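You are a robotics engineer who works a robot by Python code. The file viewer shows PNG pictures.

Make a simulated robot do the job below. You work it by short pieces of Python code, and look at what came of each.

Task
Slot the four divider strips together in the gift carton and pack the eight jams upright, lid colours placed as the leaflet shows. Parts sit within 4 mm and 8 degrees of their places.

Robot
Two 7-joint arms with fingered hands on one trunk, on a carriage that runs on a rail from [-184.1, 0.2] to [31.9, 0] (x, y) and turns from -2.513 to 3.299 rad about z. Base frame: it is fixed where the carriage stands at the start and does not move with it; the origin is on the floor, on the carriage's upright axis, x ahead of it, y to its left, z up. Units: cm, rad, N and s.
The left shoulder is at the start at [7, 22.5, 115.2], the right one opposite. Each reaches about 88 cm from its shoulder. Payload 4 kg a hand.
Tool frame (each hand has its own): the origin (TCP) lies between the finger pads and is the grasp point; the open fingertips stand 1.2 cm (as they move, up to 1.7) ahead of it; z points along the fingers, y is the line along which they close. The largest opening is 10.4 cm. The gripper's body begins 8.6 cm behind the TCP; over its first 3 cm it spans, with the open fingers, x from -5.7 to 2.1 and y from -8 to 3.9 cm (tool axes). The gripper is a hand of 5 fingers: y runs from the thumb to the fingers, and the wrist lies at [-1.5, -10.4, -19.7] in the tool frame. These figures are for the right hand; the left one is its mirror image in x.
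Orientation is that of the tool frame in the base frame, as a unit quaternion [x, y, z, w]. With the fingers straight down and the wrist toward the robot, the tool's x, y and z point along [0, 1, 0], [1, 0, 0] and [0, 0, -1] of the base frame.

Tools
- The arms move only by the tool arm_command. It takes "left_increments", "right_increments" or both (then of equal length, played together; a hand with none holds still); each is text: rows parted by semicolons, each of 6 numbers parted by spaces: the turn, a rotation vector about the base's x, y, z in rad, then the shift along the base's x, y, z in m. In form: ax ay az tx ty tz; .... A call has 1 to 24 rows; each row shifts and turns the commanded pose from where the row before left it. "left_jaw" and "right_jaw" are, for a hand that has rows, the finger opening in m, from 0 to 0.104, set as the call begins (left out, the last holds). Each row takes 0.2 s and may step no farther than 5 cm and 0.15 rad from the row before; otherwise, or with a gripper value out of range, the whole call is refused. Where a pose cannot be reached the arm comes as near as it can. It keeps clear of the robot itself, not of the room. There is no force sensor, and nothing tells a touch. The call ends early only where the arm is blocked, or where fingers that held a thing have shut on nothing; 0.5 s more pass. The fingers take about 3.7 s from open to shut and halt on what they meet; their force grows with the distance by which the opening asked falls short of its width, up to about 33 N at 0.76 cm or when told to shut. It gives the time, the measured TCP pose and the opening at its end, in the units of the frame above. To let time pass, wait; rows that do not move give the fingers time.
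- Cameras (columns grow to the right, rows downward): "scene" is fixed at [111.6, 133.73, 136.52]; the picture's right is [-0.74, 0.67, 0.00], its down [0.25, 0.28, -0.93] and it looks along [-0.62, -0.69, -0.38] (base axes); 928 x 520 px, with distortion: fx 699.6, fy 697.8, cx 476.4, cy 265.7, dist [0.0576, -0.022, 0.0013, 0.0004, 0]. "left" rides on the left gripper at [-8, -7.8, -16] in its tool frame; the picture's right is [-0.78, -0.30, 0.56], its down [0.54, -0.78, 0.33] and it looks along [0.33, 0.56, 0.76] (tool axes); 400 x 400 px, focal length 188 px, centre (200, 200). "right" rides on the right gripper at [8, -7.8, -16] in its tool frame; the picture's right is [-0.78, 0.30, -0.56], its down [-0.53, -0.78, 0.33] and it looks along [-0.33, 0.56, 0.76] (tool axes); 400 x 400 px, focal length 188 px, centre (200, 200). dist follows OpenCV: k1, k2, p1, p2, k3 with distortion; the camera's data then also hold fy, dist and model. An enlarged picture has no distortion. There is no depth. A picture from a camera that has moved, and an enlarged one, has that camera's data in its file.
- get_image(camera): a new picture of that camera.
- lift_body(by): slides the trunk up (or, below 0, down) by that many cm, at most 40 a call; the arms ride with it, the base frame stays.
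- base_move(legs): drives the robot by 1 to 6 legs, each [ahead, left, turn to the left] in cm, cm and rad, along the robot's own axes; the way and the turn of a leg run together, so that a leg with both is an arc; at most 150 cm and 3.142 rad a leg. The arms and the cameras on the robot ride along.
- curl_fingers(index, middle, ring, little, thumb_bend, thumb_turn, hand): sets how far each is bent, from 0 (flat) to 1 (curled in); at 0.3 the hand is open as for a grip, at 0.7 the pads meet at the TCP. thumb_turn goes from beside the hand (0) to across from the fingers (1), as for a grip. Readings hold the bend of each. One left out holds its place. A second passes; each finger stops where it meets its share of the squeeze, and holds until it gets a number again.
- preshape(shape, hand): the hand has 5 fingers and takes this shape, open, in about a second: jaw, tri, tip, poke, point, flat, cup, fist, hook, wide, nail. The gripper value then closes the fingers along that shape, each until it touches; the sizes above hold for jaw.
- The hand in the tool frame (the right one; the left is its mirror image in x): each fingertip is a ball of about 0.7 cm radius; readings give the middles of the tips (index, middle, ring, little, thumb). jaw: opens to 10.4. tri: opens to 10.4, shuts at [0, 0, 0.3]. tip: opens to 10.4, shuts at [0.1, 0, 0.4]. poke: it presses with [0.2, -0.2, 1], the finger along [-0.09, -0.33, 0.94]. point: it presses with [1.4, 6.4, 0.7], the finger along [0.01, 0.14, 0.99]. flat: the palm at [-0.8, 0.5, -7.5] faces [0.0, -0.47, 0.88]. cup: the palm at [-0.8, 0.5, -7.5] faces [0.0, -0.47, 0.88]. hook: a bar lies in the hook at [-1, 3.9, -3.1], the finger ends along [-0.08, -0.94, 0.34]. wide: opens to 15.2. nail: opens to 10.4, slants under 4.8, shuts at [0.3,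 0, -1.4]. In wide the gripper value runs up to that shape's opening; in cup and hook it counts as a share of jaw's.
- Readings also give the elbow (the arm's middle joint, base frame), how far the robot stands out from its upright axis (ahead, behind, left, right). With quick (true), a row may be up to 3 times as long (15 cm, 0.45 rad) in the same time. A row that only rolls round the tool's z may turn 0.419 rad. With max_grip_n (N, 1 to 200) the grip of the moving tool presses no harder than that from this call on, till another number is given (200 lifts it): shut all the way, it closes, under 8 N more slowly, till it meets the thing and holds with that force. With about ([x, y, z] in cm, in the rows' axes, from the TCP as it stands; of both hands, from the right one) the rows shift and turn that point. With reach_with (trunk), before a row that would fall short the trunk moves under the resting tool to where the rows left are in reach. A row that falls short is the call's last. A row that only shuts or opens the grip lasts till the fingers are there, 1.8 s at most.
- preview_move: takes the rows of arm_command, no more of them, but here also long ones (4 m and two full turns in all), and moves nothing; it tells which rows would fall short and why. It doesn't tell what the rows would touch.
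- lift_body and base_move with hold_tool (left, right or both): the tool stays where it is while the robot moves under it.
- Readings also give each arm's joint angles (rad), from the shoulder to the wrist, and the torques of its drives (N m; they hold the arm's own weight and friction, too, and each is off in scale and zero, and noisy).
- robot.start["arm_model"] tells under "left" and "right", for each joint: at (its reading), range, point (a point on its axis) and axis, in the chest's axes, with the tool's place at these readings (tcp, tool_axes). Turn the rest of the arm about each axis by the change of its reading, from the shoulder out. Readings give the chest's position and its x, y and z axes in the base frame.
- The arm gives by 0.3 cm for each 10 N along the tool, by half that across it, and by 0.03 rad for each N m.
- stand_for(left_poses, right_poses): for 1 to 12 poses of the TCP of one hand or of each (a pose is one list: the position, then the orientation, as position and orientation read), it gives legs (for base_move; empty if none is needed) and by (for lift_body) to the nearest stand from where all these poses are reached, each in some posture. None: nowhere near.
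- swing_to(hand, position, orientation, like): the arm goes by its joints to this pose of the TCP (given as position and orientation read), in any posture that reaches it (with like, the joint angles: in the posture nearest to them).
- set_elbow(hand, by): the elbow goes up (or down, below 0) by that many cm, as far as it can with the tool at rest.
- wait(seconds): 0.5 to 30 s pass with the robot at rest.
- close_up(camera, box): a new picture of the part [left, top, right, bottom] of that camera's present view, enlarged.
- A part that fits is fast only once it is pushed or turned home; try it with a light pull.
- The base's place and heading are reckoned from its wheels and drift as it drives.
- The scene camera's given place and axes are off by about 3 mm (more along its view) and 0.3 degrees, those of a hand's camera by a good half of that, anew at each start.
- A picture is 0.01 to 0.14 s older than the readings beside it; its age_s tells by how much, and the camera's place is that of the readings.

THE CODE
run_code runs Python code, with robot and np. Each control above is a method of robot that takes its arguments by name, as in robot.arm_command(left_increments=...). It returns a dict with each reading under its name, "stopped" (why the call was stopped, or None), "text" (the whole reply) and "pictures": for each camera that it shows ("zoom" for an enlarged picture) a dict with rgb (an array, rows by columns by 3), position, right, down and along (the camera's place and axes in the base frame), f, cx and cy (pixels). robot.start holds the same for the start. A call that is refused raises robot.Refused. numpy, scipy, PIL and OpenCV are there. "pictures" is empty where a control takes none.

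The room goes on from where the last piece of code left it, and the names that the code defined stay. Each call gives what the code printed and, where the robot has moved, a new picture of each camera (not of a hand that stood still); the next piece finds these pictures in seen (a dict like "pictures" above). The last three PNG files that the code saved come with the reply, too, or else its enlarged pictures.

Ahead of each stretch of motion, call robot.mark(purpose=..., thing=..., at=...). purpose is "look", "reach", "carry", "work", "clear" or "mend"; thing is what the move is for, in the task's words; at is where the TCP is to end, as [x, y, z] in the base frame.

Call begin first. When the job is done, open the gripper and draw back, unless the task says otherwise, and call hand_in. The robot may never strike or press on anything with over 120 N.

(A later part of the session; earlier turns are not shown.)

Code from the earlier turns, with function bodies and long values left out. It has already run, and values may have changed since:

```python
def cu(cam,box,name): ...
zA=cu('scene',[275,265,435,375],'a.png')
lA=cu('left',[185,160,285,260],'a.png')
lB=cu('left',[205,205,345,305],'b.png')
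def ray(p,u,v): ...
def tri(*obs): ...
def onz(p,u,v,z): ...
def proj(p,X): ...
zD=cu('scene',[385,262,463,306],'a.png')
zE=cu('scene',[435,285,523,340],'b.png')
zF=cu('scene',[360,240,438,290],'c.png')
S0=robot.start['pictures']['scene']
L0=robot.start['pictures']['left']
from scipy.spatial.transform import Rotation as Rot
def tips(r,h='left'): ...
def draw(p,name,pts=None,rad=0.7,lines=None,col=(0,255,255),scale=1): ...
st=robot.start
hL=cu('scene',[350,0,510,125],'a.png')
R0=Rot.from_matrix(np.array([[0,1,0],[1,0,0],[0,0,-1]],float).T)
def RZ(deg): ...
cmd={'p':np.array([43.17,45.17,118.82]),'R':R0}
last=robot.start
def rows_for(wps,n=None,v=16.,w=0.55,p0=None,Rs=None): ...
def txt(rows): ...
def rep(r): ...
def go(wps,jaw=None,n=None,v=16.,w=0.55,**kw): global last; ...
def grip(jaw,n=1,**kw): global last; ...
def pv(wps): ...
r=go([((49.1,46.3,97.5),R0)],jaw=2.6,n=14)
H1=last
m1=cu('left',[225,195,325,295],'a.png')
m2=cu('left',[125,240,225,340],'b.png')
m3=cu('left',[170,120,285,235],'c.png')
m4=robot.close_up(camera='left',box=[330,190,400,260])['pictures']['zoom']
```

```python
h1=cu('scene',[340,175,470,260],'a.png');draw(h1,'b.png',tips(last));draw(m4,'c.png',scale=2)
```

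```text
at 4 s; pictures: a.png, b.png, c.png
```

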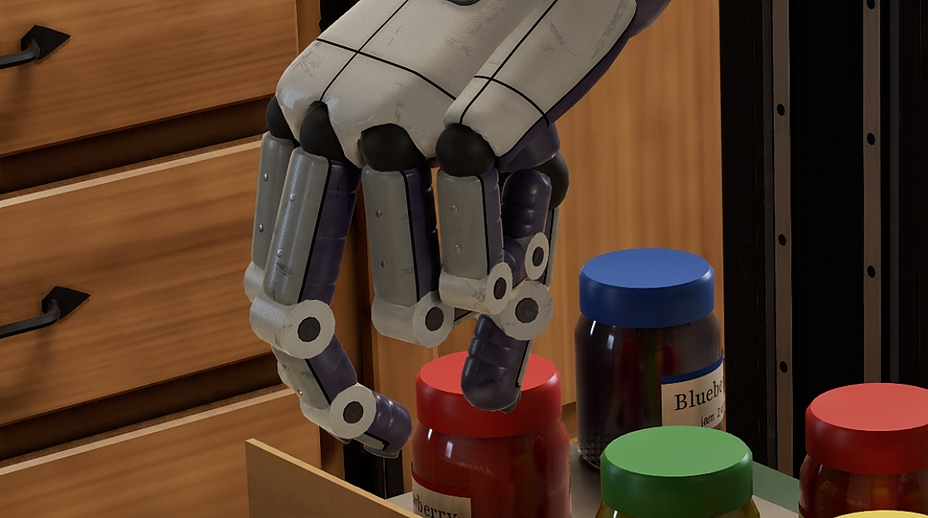

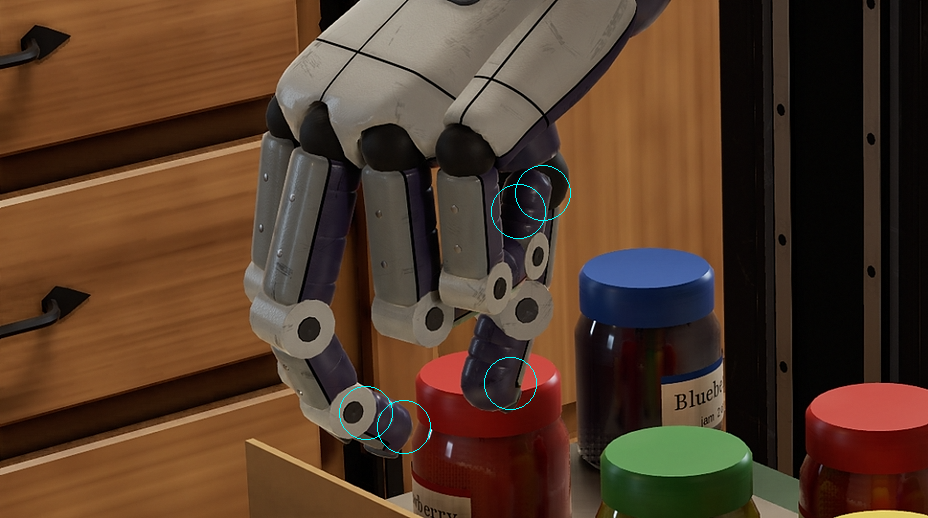

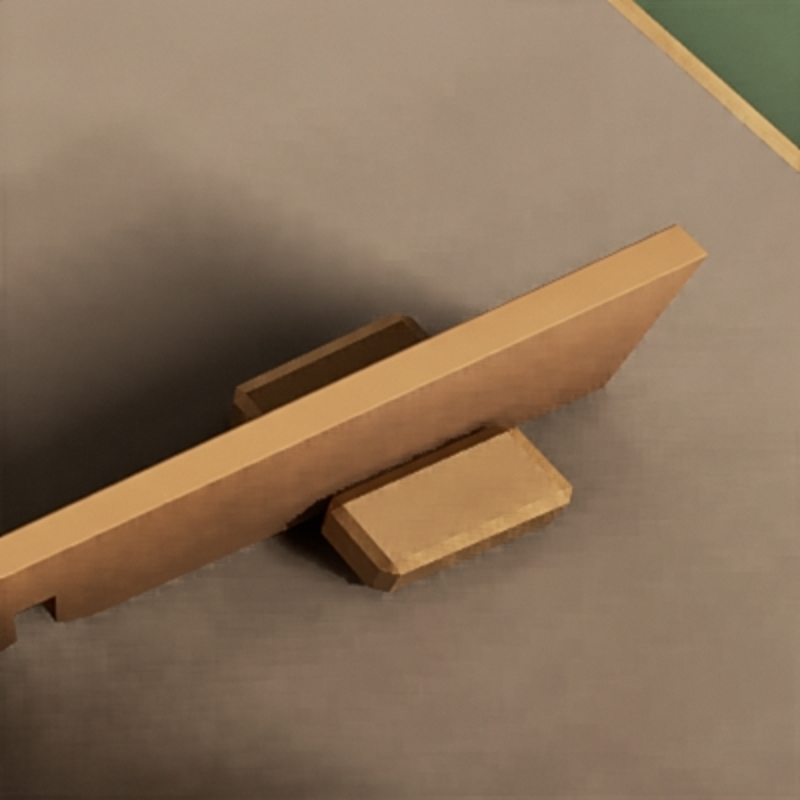

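```python
from scipy.optimize import least_squares
def corr(p,c):
    """apply camera-frame correction c=(rotvec,shift)"""
    M=np.c_[p['right'],p['down'],p['along']];U,_,Vt=np.linalg.svd(M);M=U@Vt
    M2=M@Rot.from_rotvec(c[:3]).as_matrix();q=dict(p)
    q['position']=p['position']+M@c[3:6];q['right'],q['down'],q['along']=M2.T;return q
names=dict(z0=86.3,H=4.5,t=0.3,LL=21.4,LS=10.5,pitch=5.45,mouth=1.0,lx=49.1,ly=49.1,sx=45.1,s1=36.1,s2=49.1,s3=62.1,cx=60.8,cy=49.1,cw=11.2,cl=22.3,ch=5.0,wall=0.25,cyaw=0.)
keys=list(names)
def pt(m,k):
    o=k[0]
    if o=='L': # ('L',end,side,top)
        return np.array([m['lx']+k[2]*m['t']/2,m['ly']+k[1]*m['LL']/2,m['z0']+k[3]*m['H']])
    if o=='M': # slot i, edge, side
        return np.array([m['lx']+k[3]*m['t']/2,m['ly']+k[1]*m['pitch']+k[2]*m['mouth']/2,m['z0']+m['H']])
    if o in('s1','s2','s3'):
        return np.array([m['sx']+k[2]*m['t']/2,m[o]+k[1]*m['LS']/2,m['z0']+k[3]*m['H']])
    if o in 'CI':
        w=m['wall'] if o=='I' else 0
        return Rot.from_euler('z',m['cyaw']).apply([k[1]*(m['cw']/2-w),k[2]*(m['cl']/2-w),0])+[m['cx'],m['cy'],m['z0']+k[3]*m['ch']]
    if o=='P': return k[1]
OB=[]
def add(p,view,lst,sc=1,sig=0.03):
    for k,(u,v) in lst: OB.append((p,view,k,u/sc,v/sc,sig))
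add(zD,'S',[(('M',-1,-1,1),(65,115)),(('M',-1,-1,-1),(79,110)),(('M',-1,1,1),(110,139)),(('M',-1,1,-1),(124,133)),(('M',0,-1,1),(293,230)),(('M',0,-1,-1),(308,224)),(('M',0,1,1),(342,253)),(('M',0,1,-1),(357,248)),(('M',1,-1,1),(540,350)),(('M',1,-1,-1),(555,344)),(('M',1,1,1),(591,376)),(('M',1,1,-1),(606,370)),(('L',1,1,1),(818,487)),(('L',1,-1,1),(832,481)),(('s2',-1,1,1),(320,62)),(('s2',-1,-1,1),(335,57)),(('s2',1,1,1),(780,276)),(('s2',1,-1,1),(794,271)),(('s1',1,1,1),(216,12)),(('s1',1,-1,1),(230,7)),(('s3',-1,1,1),(901,333)),(('s3',-1,-1,1),(915,327))])
add(zE,'S',[(('L',1,1,1),(229,172)),(('L',1,-1,1),(241,167)),(('L',1,1,0),(232,412)),(('L',1,-1,0),(244,407)),(('s3',-1,1,1),(295,49)),(('s3',-1,-1,1),(307,45)),(('s3',1,1,1),(727,251)),(('s3',1,-1,1),(740,246)),(('s3',1,1,0),(723,495)),(('s3',1,-1,0),(735,490))])
add(zF,'S',[(('s1',-1,1,1),(155,76)),(('s1',-1,-1,1),(167,72)),(('s1',1,1,1),(504,239)),(('s1',1,-1,1),(517,235)),(('L',-1,1,1),(207,250)),(('L',-1,-1,1),(220,245))])
add(zA,'S',[(('C',1,-1,1),(122,106)),(('C',-1,-1,1),(407,19)),(('C',-1,1,1),(791,222)),(('C',1,1,1),(490,337)),(('C',-1,1,0),(794,364)),(('C',1,1,0),(499,483)),(('C',1,-1,0),(137,237))],sig=0.06)
add(lA,0,[(('C',1,-1,1),(274,29)),(('C',-1,-1,1),(361,159)),(('C',-1,1,1),(63,329)),(('C',1,1,1),(21,200))],sig=0.08)
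add(lB,0,[(('L',-1,0,1),(236,108)),(('L',1,0,1),(16,224)),(('s1',-1,0,1),(372,103)),(('s1',1,0,1),(229,171)),(('s2',-1,0,1),(197,186)),(('s2',1,0,1),(83,243))],sig=0.1)
add(m1,1,[(('L',-1,1,1),(497,163)),(('L',-1,-1,1),(507,177)),(('L',-1,-1,0),(559,246)),(('M',-1,-1,1),(212,316)),(('M',-1,-1,-1),(220,333)),(('M',-1,1,1),(153,347)),(('M',-1,1,-1),(160,364)),(('s1',1,1,1),(457,515)),(('s1',1,-1,1),(467,535)),(('s2',-1,1,1),(292,591)),(('s2',-1,-1,1),(300,613)),(('s2',-1,-1,0),(381,624))],2)
add(m2,1,[(('L',1,1,1),(252,370)),(('L',1,-1,1),(254,385)),(('s2',1,1,1),(528,494)),(('s2',1,-1,1),(531,513)),(('s3',-1,1,1),(414,546)),(('s3',-1,-1,1),(417,566)),(('s3',1,1,1),(16,730)),(('s3',1,-1,1),(17,747)),(('s3',-1,-1,0),(563,540))],2)
add(m3,1,[(('C',1,-1,1),(421,43)),(('I',1,-1,1),(418,58)),(('I',-1,-1,1),(632,380)),(('C',-1,-1,1),(651,381)),(('C',-1,-1,0),(716,477))],2,0.05)
add(m4,1,[(('s1',-1,1,1),(677,224)),(('s1',-1,-1,1),(708,254)),(('s1',-1,-1,0),(606,386))],2)
T1=tips(H1);T0=tips(st)
add(m2,1,[(('P',T1[4]),(701,120))],2,0.1);add(m3,1,[(('P',T1[0]),(251,660)),(('P',T1[1]),(167,715))],2,0.1)
add(h1,'S',[(('P',T1[4]),(492,383)),(('P',T1[1]),(386,426))],1,0.1)
add(hL,'S',[(('P',T0[4]),(541,404))],1,0.15)
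def ba(nv):
    def res(x):
        cs,ch=x[:6],x[6:12];cv=x[12:12+6*nv].reshape(nv,6);m=dict(zip(keys,x[12+6*nv:]))
        r=[cs[:3]/0.005,cs[3:]/[0.3,0.3,0.5],ch[:3]/0.003,ch[3:]/0.18,(cv[:,:3]/0.0015).ravel(),(cv[:,3:]/0.04).ravel()]
        for p,view,k,u,v,sig in OB:
            q=corr(p,cs if view=='S' else ch+cv[view]);X=pt(m,k)
            r.append((proj(q,X)[0]-[u,v])*((X-q['position'])@q['along'])/q['f']/sig)
        return np.concatenate(r)
    s=least_squares(res,np.r_[np.zeros(12+6*nv),list(names.values())],loss='soft_l1')
    sd=np.sqrt(np.diag(np.linalg.inv(s.jac.T@s.jac)))
    print('rms',np.sqrt(np.mean(s.fun**2)),'max',np.abs(s.fun).max())
    print('scene',np.degrees(s.x[:3]),s.x[3:6],'hand',np.degrees(s.x[6:9]),s.x[9:12])
    print({k:(round(a,3),round(b,2)) for k,a,b in zip(keys,s.x[12+6*nv:].tolist(),sd[12+6*nv:].tolist())})
    return s.x[:6],s.x[6:12],dict(zip(keys,s.x[12+6*nv:]))
CS,CH,M=ba(2)
```

```text
rms 0.5180356157918266 max 2.7052120013642758
scene [-0.01  0.15 -0.1 ] [ 0.27 -0.    0.08] hand [-0.07 -0.08 -0.04] [ 0.01 -0.1   0.02]
{'z0': (86.438, 0.08), 'H': (4.338, 0.02), 't': (0.271, 0.01), 'LL': (21.347, 0.08), 'LS': (10.391, 0.04), 'pitch': (5.461, 0.02), 'mouth': (1.085, 0.02), 'lx': (48.913, 0.06), 'ly': (49.371, 0.06), 'sx': (44.922, 0.07), 's1': (36.437, 0.07), 's2': (49.365, 0.06), 's3': (62.288, 0.08), 'cx': (60.574, 0.08), 'cy': (49.396, 0.07), 'cw': (11.094, 0.06), 'cl': (22.213, 0.09), 'ch': (4.889, 0.05), 'wall': (0.258, 0.03), 'cyaw': (-0.003, 0.0)}
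at 4 s; pictures: none, as the robot has not moved
```

```python
robot.mark(purpose='reach',thing='long divider strip',at=[49.0,46.7,90.1])
r=go([((49.0,46.7,94),R0),((49.0,46.7,90.1),R0)],v=10)
r=grip(0,max_grip_n=12)
def S(box): return corr(robot.close_up(camera='scene',box=[int(x) for x in box])['pictures']['zoom'],CS)
def Hc(box): return corr(robot.close_up(camera='left',box=[int(x) for x in box])['pictures']['zoom'],CH)
a=S([350,230,500,330]);draw(a,'a.png',tips(last))
b=Hc([165,195,265,295]);draw(b,'b.png',tips(last),scale=2)
```

```text
t 5.8 stopped None pos [49.02, 46.77, 90.02] err [ 0.02  0.07 -0.08] roterr deg [ 0.   -0.16  0.  ] w 2.51
  tips [[-0.82, 2.03, 0.35], [0.83, 1.99, 0.3], [2.53, -0.74, -5.46], [3.56, -0.77, -6.19], [0.01, -2.15, 0.3]] q [-0.045, 1.107, 0.246, 1.923, 1.042, -1.264, 0.218] elbow [8.34, 53.13, 100.2] chest z 115.18 tau [9.87, 20.11, 7.35, 4.1, -0.48, 0.67, -0.11]
t 8.0 stopped None pos [49.03, 46.75, 90.04] err [ 0.03  0.05 -0.06] roterr deg [ 0.   -0.16  0.  ] w 0.0
  tips [[-0.87, 0.74, 0.3], [0.95, 0.86, 0.35], [2.5, -0.66, -6.1], [3.61, -0.75, -6.67], [-0.06, -0.54, 0.27]] q [-0.045, 1.107, 0.246, 1.925, 1.044, -1.264, 0.218] elbow [8.34, 53.13, 100.2] chest z 115.18 tau [10.45, 20.22, 7.34, 4.02, -0.4, 0.6, -0.11]
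at 8 s; pictures: scene, left, a.png, b.png
```

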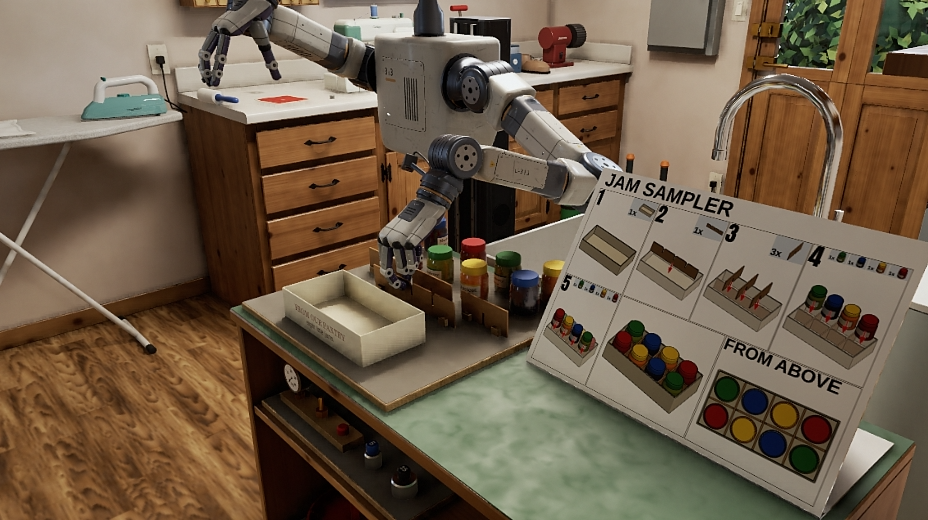

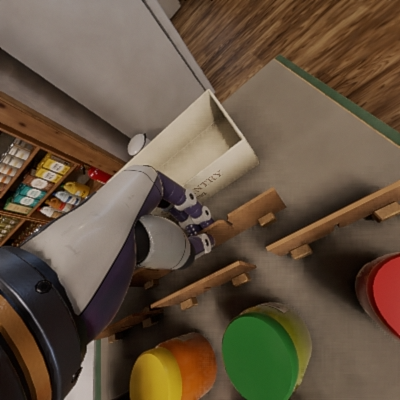

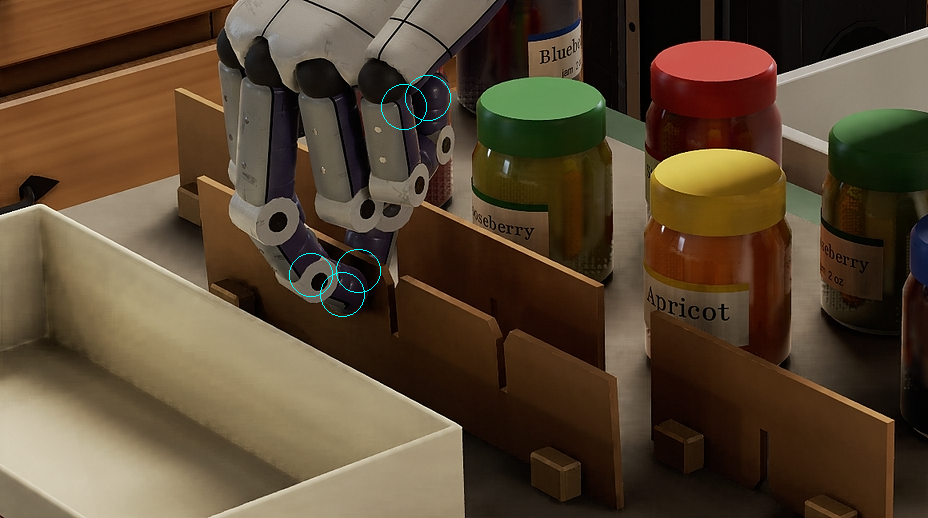

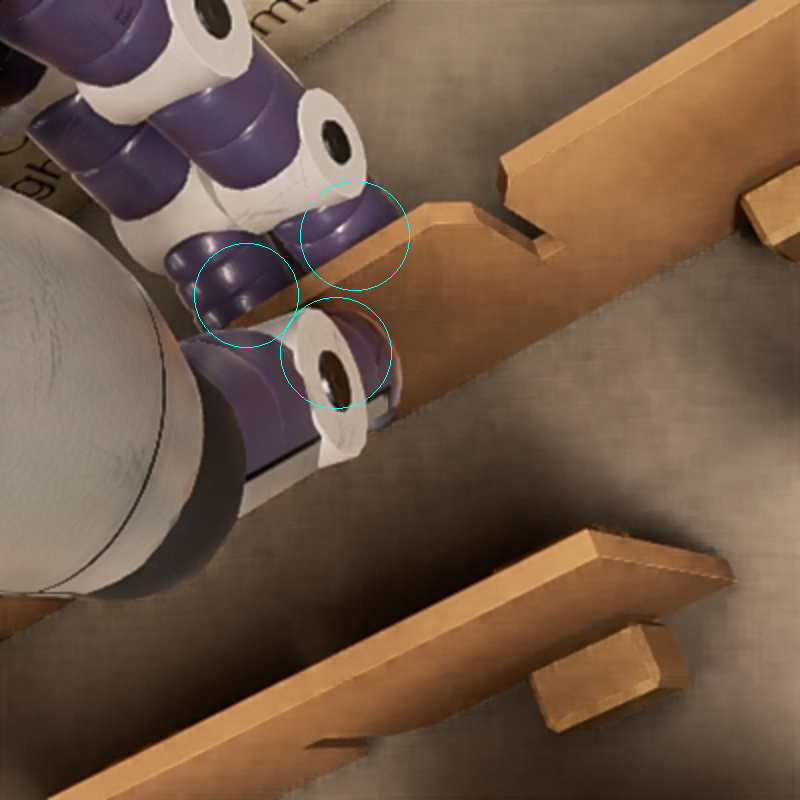

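```python
H2=last
n1=robot.close_up(camera='left',box=[230,175,330,275])['pictures']['zoom']
n2=robot.close_up(camera='left',box=[175,80,275,180])['pictures']['zoom']
robot.mark(purpose='carry',thing='long divider strip',at=[60.6,46.7,90.4])
r=go([((49.0,46.7,96.0),R0),((51,46.7,97.2),R0),((58.5,46.7,97.2),R0),((60.55,46.7,96.5),R0)],v=12)
a=S([285,225,440,330]);draw(a,'a.png')
b=Hc([205,170,295,260]);draw(b,'b.png',scale=2)
c=Hc([110,240,180,310]);draw(c,'c.png',scale=2)
```

```text
t 10.4 stopped None pos [60.55, 46.64, 96.42] err [ 0.   -0.06 -0.08] roterr deg [-0.16  0.    0.  ] w 0.0
  tips [[-0.88, 0.76, 0.36], [0.92, 0.75, 0.37], [2.41, -0.4, -6.48], [3.68, -0.58, -6.91], [-0.03, -0.57, 0.3]] q [0.742, 0.991, -0.291, 1.538, 0.993, -1.407, 0.131] elbow [21.25, 50.96, 102.2] chest z 115.18 tau [18.07, 14.82, 6.68, 4.75, -0.42, 0.69, -0.1]
at 10 s; pictures: scene, left, a.png, b.png, c.png
```

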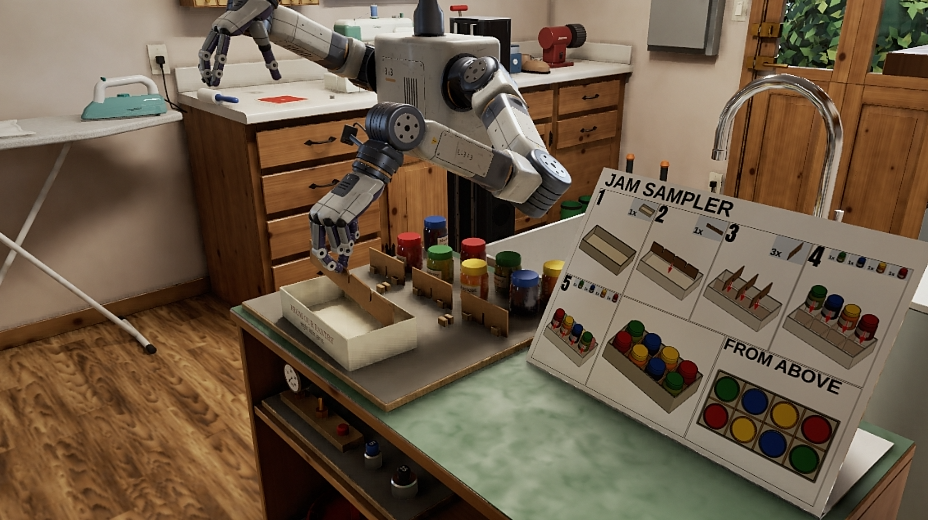

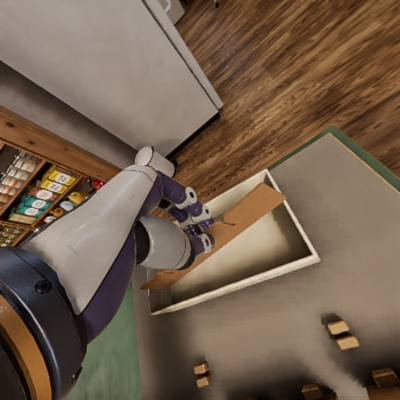

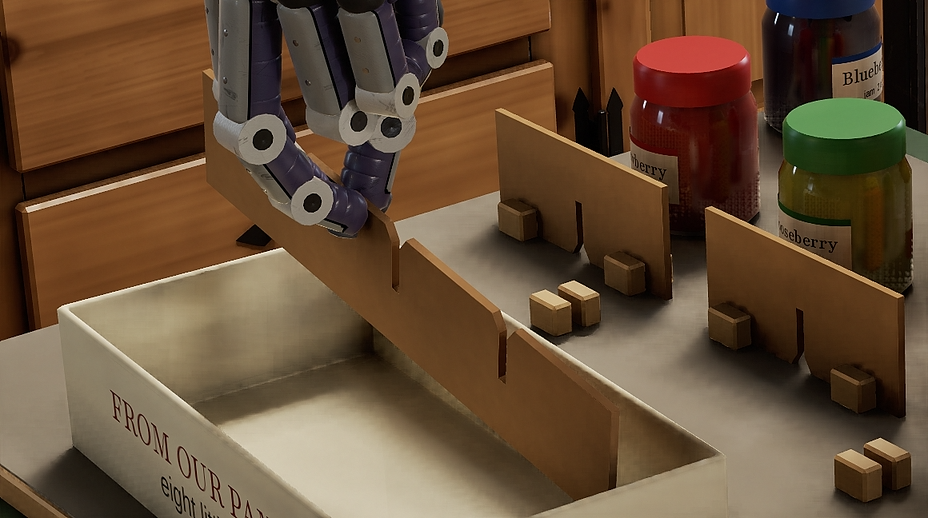

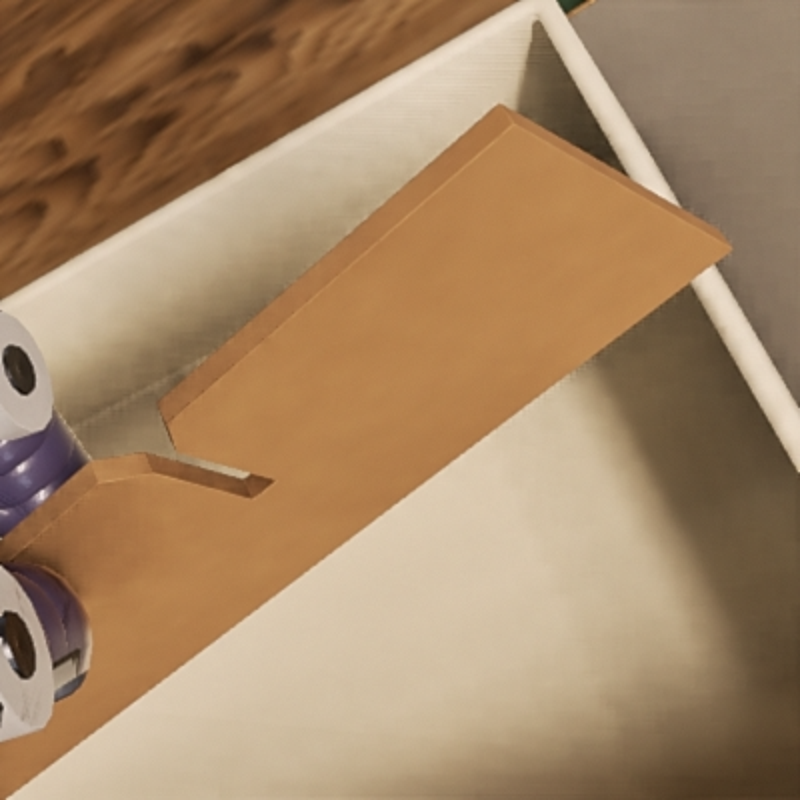

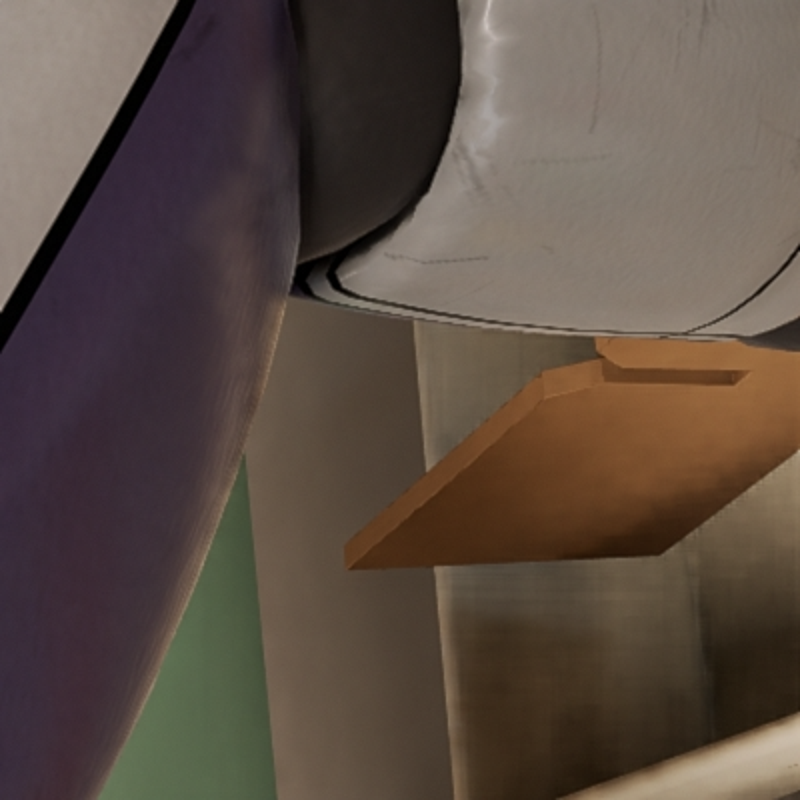

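```python
LL,LS,HH,TT,PI,MO,SW=M['LL'],M['LS'],M['H'],0.28,M['pitch'],M['mouth'],0.41
def Lp(e,s,top): return np.array([s*TT/2,e*LL/2,top*HH])
def Sp(e,s,top): return np.array([s*TT/2,e*LS/2,top*HH])
def Mp(i,e,s): return np.array([s*TT/2,i*PI+e*MO/2,HH])
def Bp(i,e,s): return np.array([s*TT/2,i*PI+e*SW/2,HH/2])
def fitpose(obs,p0,r0=(0,0,0)):
    def res(x):
        R=Rot.from_rotvec(x[3:]);r=[]
        for q,P,(u,v),sc in obs:
            X=R.apply(P)+x[:3];r.append((proj(q,X)[0]-[u/sc,v/sc])*((X-q['position'])@q['along'])/q['f'])
        return np.concatenate(r)
    s=least_squares(res,np.r_[p0,r0],loss='soft_l1',f_scale=0.05)
    R=Rot.from_rotvec(s.x[3:]);print('pos',s.x[:3],'euler xyz',R.as_euler('xyz',degrees=True),'rms',np.sqrt(np.mean(s.fun**2)).round(3),'max',np.abs(s.fun).max().round(3))
    return s.x[:3],R
def long_lines(p,R):
    out=[]
    for s in(-1,1):
        L=[Lp(-1,s,0),Lp(-1,s,1)]
        for i in(-1,0,1):
            L+=[Mp(i,-1,s),Bp(i,-1,s)+[0,0,HH/2-0.5],Bp(i,-1,s),Bp(i,1,s),Bp(i,1,s)+[0,0,HH/2-0.5],Mp(i,1,s)]
        L+=[Lp(1,s,1),Lp(1,s,0),Lp(-1,s,0)];out.append(R.apply(L)+p)
    return out
ps,Rs=fitpose([(b,Lp(-1,1,1),(499,103),2),(b,Lp(-1,-1,1),(514,123),2),(b,Lp(-1,-1,0),(733,249),2),(b,Mp(-1,-1,1),(159,402),2),(b,Mp(-1,-1,-1),(169,422),2),(b,Mp(-1,1,1),(90,461),2),(b,Mp(-1,1,-1),(99,483),2),
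 (c,Lp(1,1,1),(345,547),2),(c,Lp(1,-1,1),(347,570),2),(c,Lp(1,-1,0),(661,554),2),(c,Mp(1,1,1),(541,374),2),(c,Mp(1,1,-1),(544,399),2),
 (a,Lp(-1,1,1),(202,71),1),(a,Lp(1,1,1),(611,409),1),(a,Mp(0,1,1),(406,241),1),(a,Mp(1,-1,1),(495,310),1),(a,Mp(1,1,1),(514,332),1),(a,Lp(-1,1,0),(208,184),1)],[60,49,91])
print([ (Rs.apply(Lp(e,0,t))+ps) for e in(-1,1) for t in (0,1)])
d=S([270,265,425,375]);draw(d,'a.png')
e=Hc([245,160,330,270]);draw(e,'b.png',scale=2)
f=Hc([130,265,200,335]);draw(f,'c.png',scale=2)
```

```text
pos [60.31 48.43 91.75] euler xyz [-13.24   4.46   1.51] rms 0.066 max 0.199
[array([60.78, 38.05, 94.19]), array([61.08, 39.05, 98.4 ]), array([59.85, 58.81, 89.31]), array([60.15, 59.82, 93.52])]
at 10 s; pictures: a.png, b.png, c.png
```

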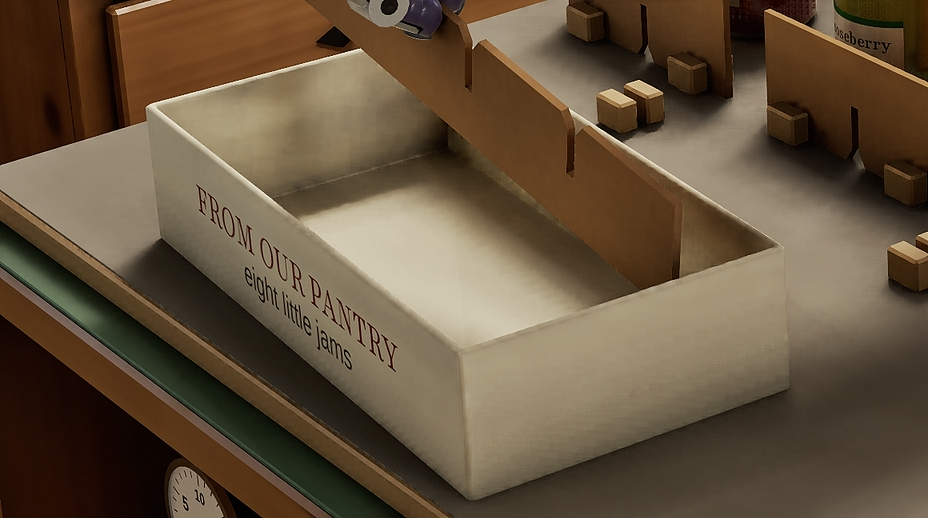

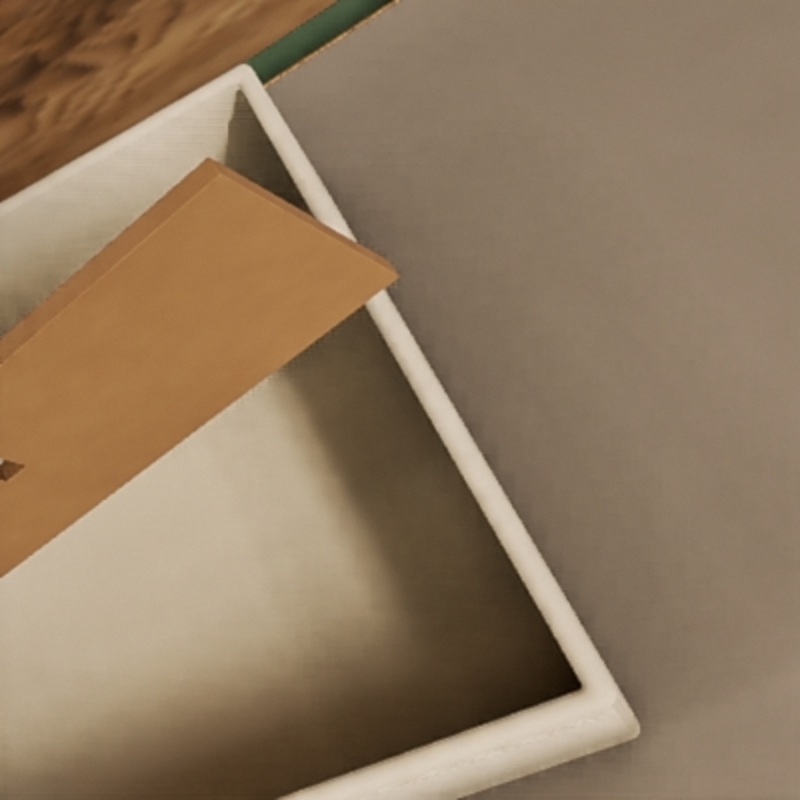

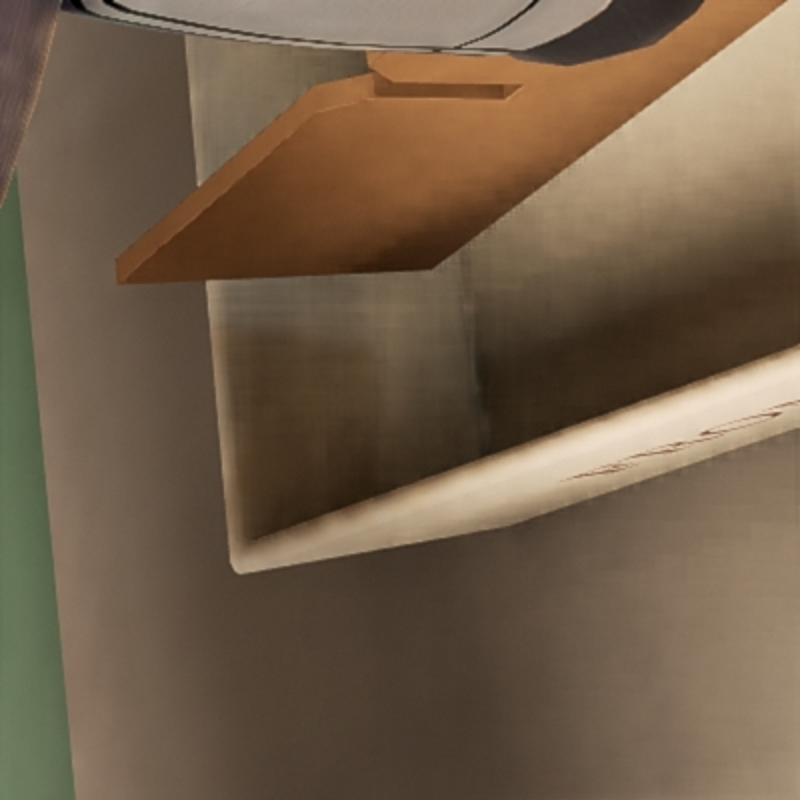

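```python
def S(box):
    p=robot.close_up(camera='scene',box=[int(x) for x in box])['pictures']['zoom'];q=corr(p,CS);q['raw']=p;return q
def Hc(box):
    p=robot.close_up(camera='left',box=[int(x) for x in box])['pictures']['zoom'];q=corr(p,CH);q['raw']=p;return q
a=S([285,225,440,330]);b=Hc([205,170,295,260]);c=Hc([110,240,180,310]);d=S([270,265,425,375]);e=Hc([245,160,330,270]);f=Hc([130,265,200,335])
pt0=pt
def newinst(n,p,r=None,yaw=0):
    if r is None: names.update({n+'x':p[0],n+'y':p[1],n+'a':yaw})
    else: names.update(dict(zip([n+k for k in 'xyzabc'],list(p)+list(r))))
    keys[:]=list(names)
def pt(m,k):
    if k[0]=='in':
        n,kk=k[1],k[2]
        if kk[0] in 'CI':
            return pt0({**m,'cx':m[n+'x'],'cy':m[n+'y'],'cyaw':m[n+'a']},kk)
        P=pt0({**m,'lx':0,'ly':0,'z0':0,'sx':0,'s1':0},kk)
        return Rot.from_euler('xyz',[m[n+x] for x in 'abc']).apply(P)+[m[n+x] for x in 'xyz']
    return pt0(m,k)
def addi(p,view,n,lst,sc=1,sig=0.03): add(p['raw'],view,[(('in',n,k),uv) for k,uv in lst],sc,sig)
newinst('A',ps,Rs.as_euler('xyz'));newinst('K',[62,49.5],yaw=-0.1)
addi(b,2,'A',[(('L',-1,1,1),(499,103)),(('L',-1,-1,1),(514,123)),(('L',-1,-1,0),(733,249)),(('M',-1,-1,1),(159,402)),(('M',-1,-1,-1),(169,422)),(('M',-1,1,1),(90,461)),(('M',-1,1,-1),(99,483))],2)
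addi(c,2,'A',[(('L',1,1,1),(345,547)),(('L',1,-1,1),(347,570)),(('L',1,-1,0),(661,554)),(('M',1,1,1),(541,374)),(('M',1,1,-1),(544,399))],2)
addi(a,'S','A',[(('L',-1,1,1),(202,71)),(('L',1,1,1),(611,409)),(('M',0,1,1),(406,241)),(('M',1,-1,1),(495,310)),(('M',1,1,1),(514,332)),(('L',-1,1,0),(208,184))],1,0.05)
addi(d,'S','K',[(('C',1,-1,1),(146,106)),(('C',-1,1,1),(785,245)),(('C',1,1,1),(462,353)),(('C',-1,1,0),(789,388)),(('C',1,1,0),(472,501)),(('C',1,-1,0),(160,237))],1,0.06)
addi(e,2,'K',[(('C',1,-1,1),(249,61)),(('I',1,-1,1),(241,86)),(('I',-1,-1,1),(583,686))],2,0.05)
addi(f,2,'K',[(('C',-1,1,1),(232,576)),(('C',-1,1,0),(515,526))],2,0.06)
CS,CH,M=ba(3)
print(np.degrees([M['Aa'],M['Ab'],M['Ac'],M['Ka']]))
draw(n1,'a.png',scale=2);draw(n2,'b.png',scale=2)
pA=np.array([M['Ax'],M['Ay'],M['Az']]);RA=Rot.from_euler('xyz',[M['Aa'],M['Ab'],M['Ac']])
LL,LS,HH,PI,MO=M['LL'],M['LS'],M['H'],M['pitch'],M['mouth']
draw(corr(a['raw'],CS),'c.png',lines=long_lines(pA,RA)[1:])
```

```text
rms 0.5630513648811961 max 2.601461298170758
scene [-0.08  0.18 -0.03] [ 0.22 -0.12 -0.1 ] hand [-0.06 -0.11 -0.03] [ 0.03 -0.03  0.05]
{'z0': (86.399, 0.08), 'H': (4.366, 0.02), 't': (0.27, 0.01), 'LL': (21.337, 0.07), 'LS': (10.391, 0.04), 'pitch': (5.471, 0.02), 'mouth': (1.098, 0.02), 'lx': (48.928, 0.06), 'ly': (49.375, 0.06), 'sx': (44.936, 0.07), 's1': (36.444, 0.07), 's2': (49.373, 0.06), 's3': (62.301, 0.08), 'cx': (60.585, 0.08), 'cy': (49.362, 0.07), 'cw': (11.128, 0.05), 'cl': (22.158, 0.08), 'ch': (4.925, 0.04), 'wall': (0.288, 0.03), 'cyaw': (-0.002, 0.0), 'Ax': (60.242, 0.08), 'Ay': (48.461, 0.08), 'Az': (91.72, 0.07), 'Aa': (-0.233, 0.0), 'Ab': (0.078, 0.01), 'Ac': (0.025, 0.0), 'Kx': (61.694, 0.08), 'Ky': (49.415, 0.08), 'Ka': (-0.073, 0.0)}
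[-13.33   4.47   1.4   -4.19]
at 10 s; pictures: a.png, b.png, c.png
```

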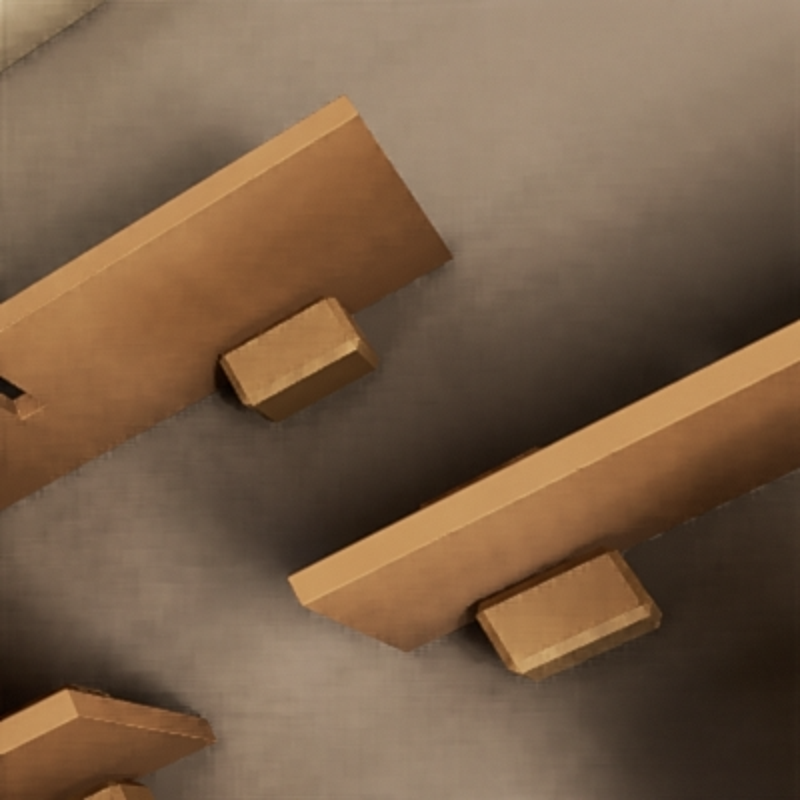

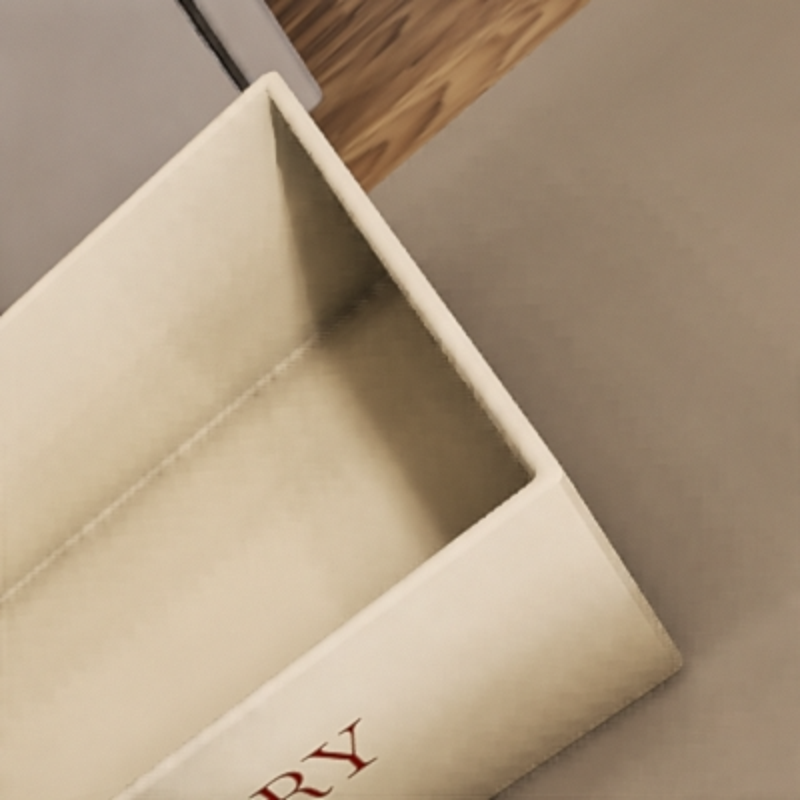

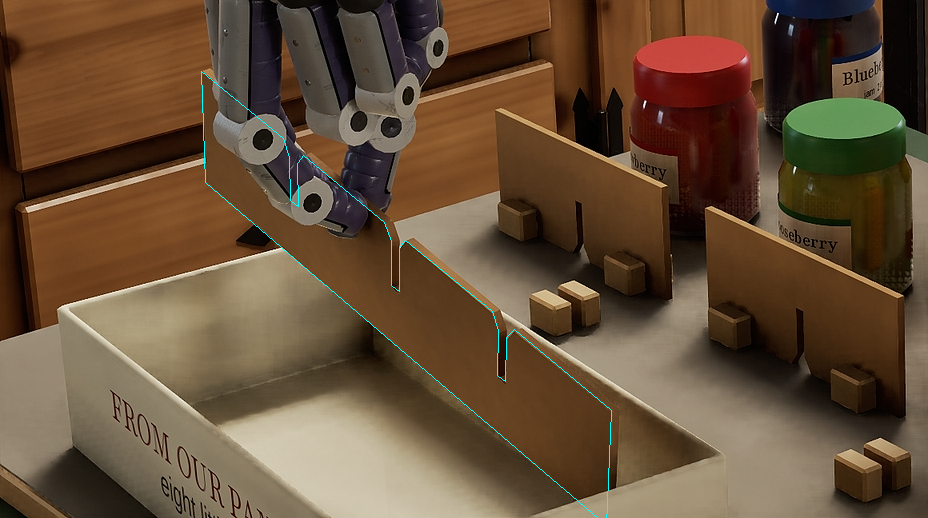

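```python
def meas(r=None):
    r=r or last
    return np.array(r['left_position']),Rot.from_quat(r['left_orientation'])
def tool_for(pO,RO,pT,RT):
    """commanded tool pose that brings the held thing from (pO,RO) to (pT,RT)"""
    D=RT*RO.inv();pm,_=meas();pc=(pm+cmd['p'])/2
    return pT+D.apply(pc-pO),D*cmd['R']
K=np.array([M['Kx'],M['Ky'],0]);RK=Rot.from_euler('z',M['Ka'])
p,q=tool_for(pA,RA,K+[0,0,91.75],RK);print(p,(q*R0.inv()).as_euler('xyz',degrees=True))
robot.mark(purpose='carry',thing='long divider strip',at=(p-[0,0,5.05]).tolist())
r=go([(p,q)],n=6)
def box_around(cam,X,half):
    u,v=proj(cam,np.array(X))[0];return [u-half[0],v-half[1],u+half[0],v+half[1]]
def shots(pO,RO):
    Lc=corr(robot.get_image(camera='left')['pictures']['left'],CH)
    a=S(box_around(corr(S0,CS),pO+[0,0,1.5],(75,45)))
    b=Hc(box_around(Lc,RO.apply([0,-8.5,1.5])+pO,(45,45)))
    c=Hc(box_around(Lc,RO.apply([0,10,1.5])+pO,(33,33)))
    return a,b,c
a,b,c=shots(K+[0,0,91.75],RK)
draw(a,'a.png');draw(b,'b.png',scale=2);draw(c,'c.png',scale=2)
for q_,sc in((a,1),(b,2),(c,2)):
    print([((e,s,t),(proj(q_,RK.apply(Lp(e,s,t))+K+[0,0,91.75])[0]*sc).round().tolist()) for e in(-1,1) for s in (-1,1) for t in (0,1)])
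```

```text
[61.38 46.59 95.95] [13.47 -4.03 -6.59]
t 12.1 stopped None pos [61.35, 46.51, 95.8] err [-0.03 -0.08 -0.15] roterr deg [ 0.2  -0.03 -0.01] w 0.0
  tips [[-0.88, 0.76, 0.36], [0.92, 0.75, 0.37], [2.41, -0.4, -6.48], [3.68, -0.58, -6.91], [-0.03, -0.57, 0.3]] q [0.7, 1.012, -0.351, 1.648, 0.843, -1.309, 0.058] elbow [20.45, 50.77, 102.08] chest z 115.18 tau [16.98, 15.26, 7.08, 4.6, -0.65, 0.71, -0.13]
[((-1, -1, 0), [296.0, 183.0]), ((-1, -1, 1), [282.0, 39.0]), ((-1, 1, 0), [287.0, 186.0]), ((-1, 1, 1), [273.0, 41.0]), ((1, -1, 0), [686.0, 456.0]), ((1, -1, 1), [677.0, 293.0]), ((1, 1, 0), [676.0, 459.0]), ((1, 1, 1), [667.0, 296.0])]
[((-1, -1, 0), [644.0, 320.0]), ((-1, -1, 1), [421.0, 195.0]), ((-1, 1, 0), [629.0, 301.0]), ((-1, 1, 1), [406.0, 174.0]), ((1, -1, 0), [-417.0, 1130.0]), ((1, -1, 1), [-663.0, 1143.0]), ((1, 1, 0), [-419.0, 1113.0]), ((1, 1, 1), [-664.0, 1124.0])]
[((-1, -1, 0), [1932.0, -667.0]), ((-1, -1, 1), [1628.0, -837.0]), ((-1, 1, 0), [1912.0, -692.0]), ((-1, 1, 1), [1608.0, -865.0]), ((1, -1, 0), [486.0, 438.0]), ((1, -1, 1), [151.0, 455.0]), ((1, 1, 0), [483.0, 415.0]), ((1, 1, 1), [149.0, 429.0])]
at 12 s; pictures: scene, left, a.png, b.png, c.png
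```

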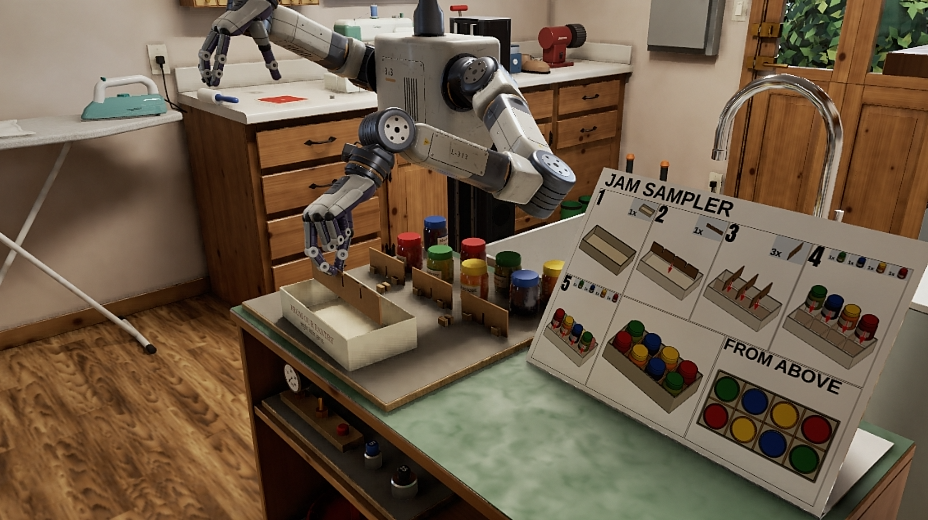

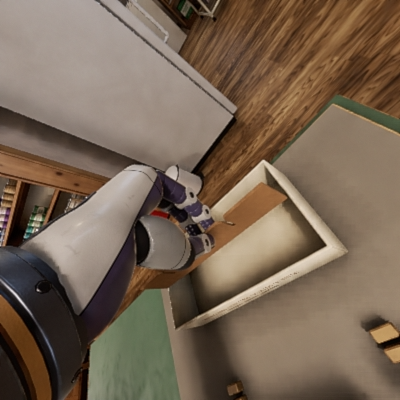

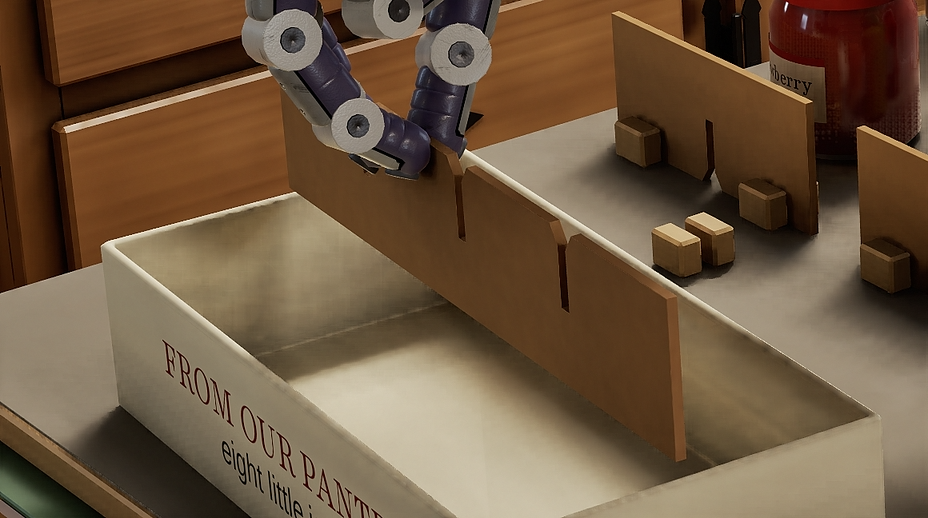

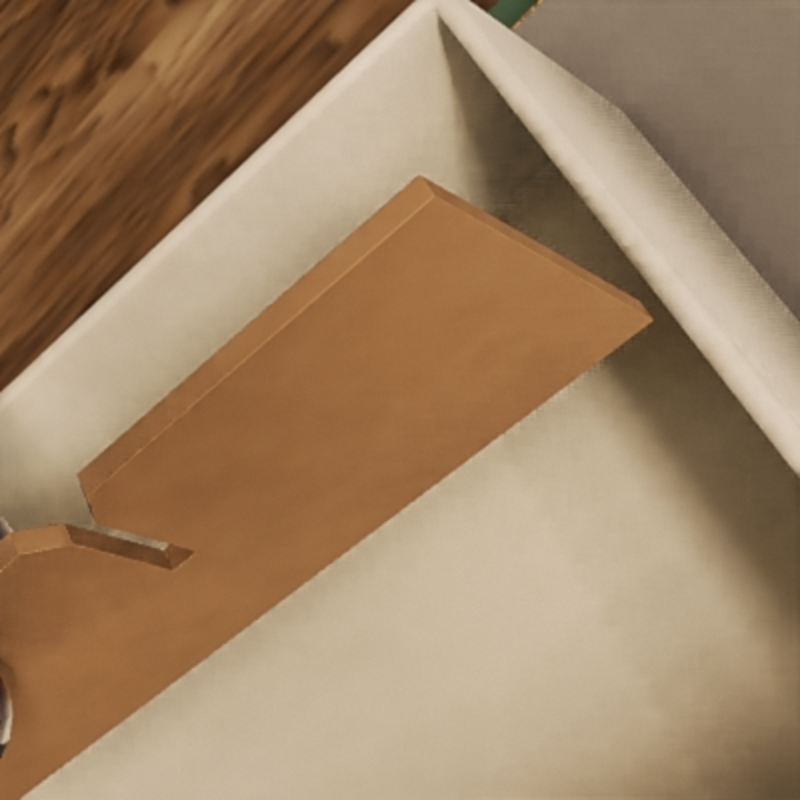

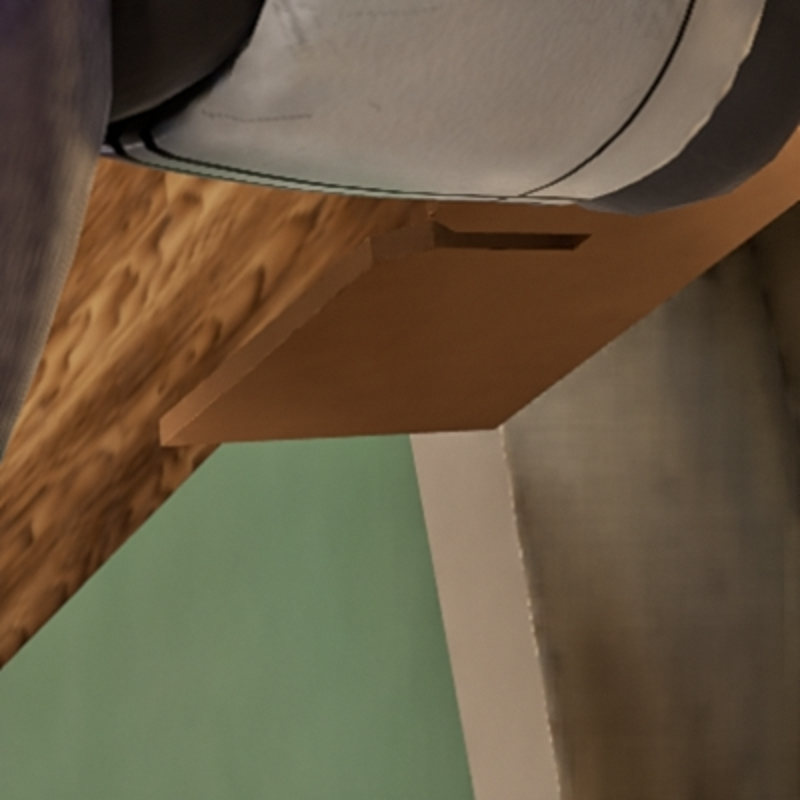

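```python
e=Hc([250,150,355,265]);draw(e,'b.png',scale=2)
f=Hc([155,275,225,345]);draw(f,'c.png',scale=2)
g=S([345,280,425,345]);draw(g,'a.png')
```

```text
at 12 s; pictures: b.png, c.png, a.png
```

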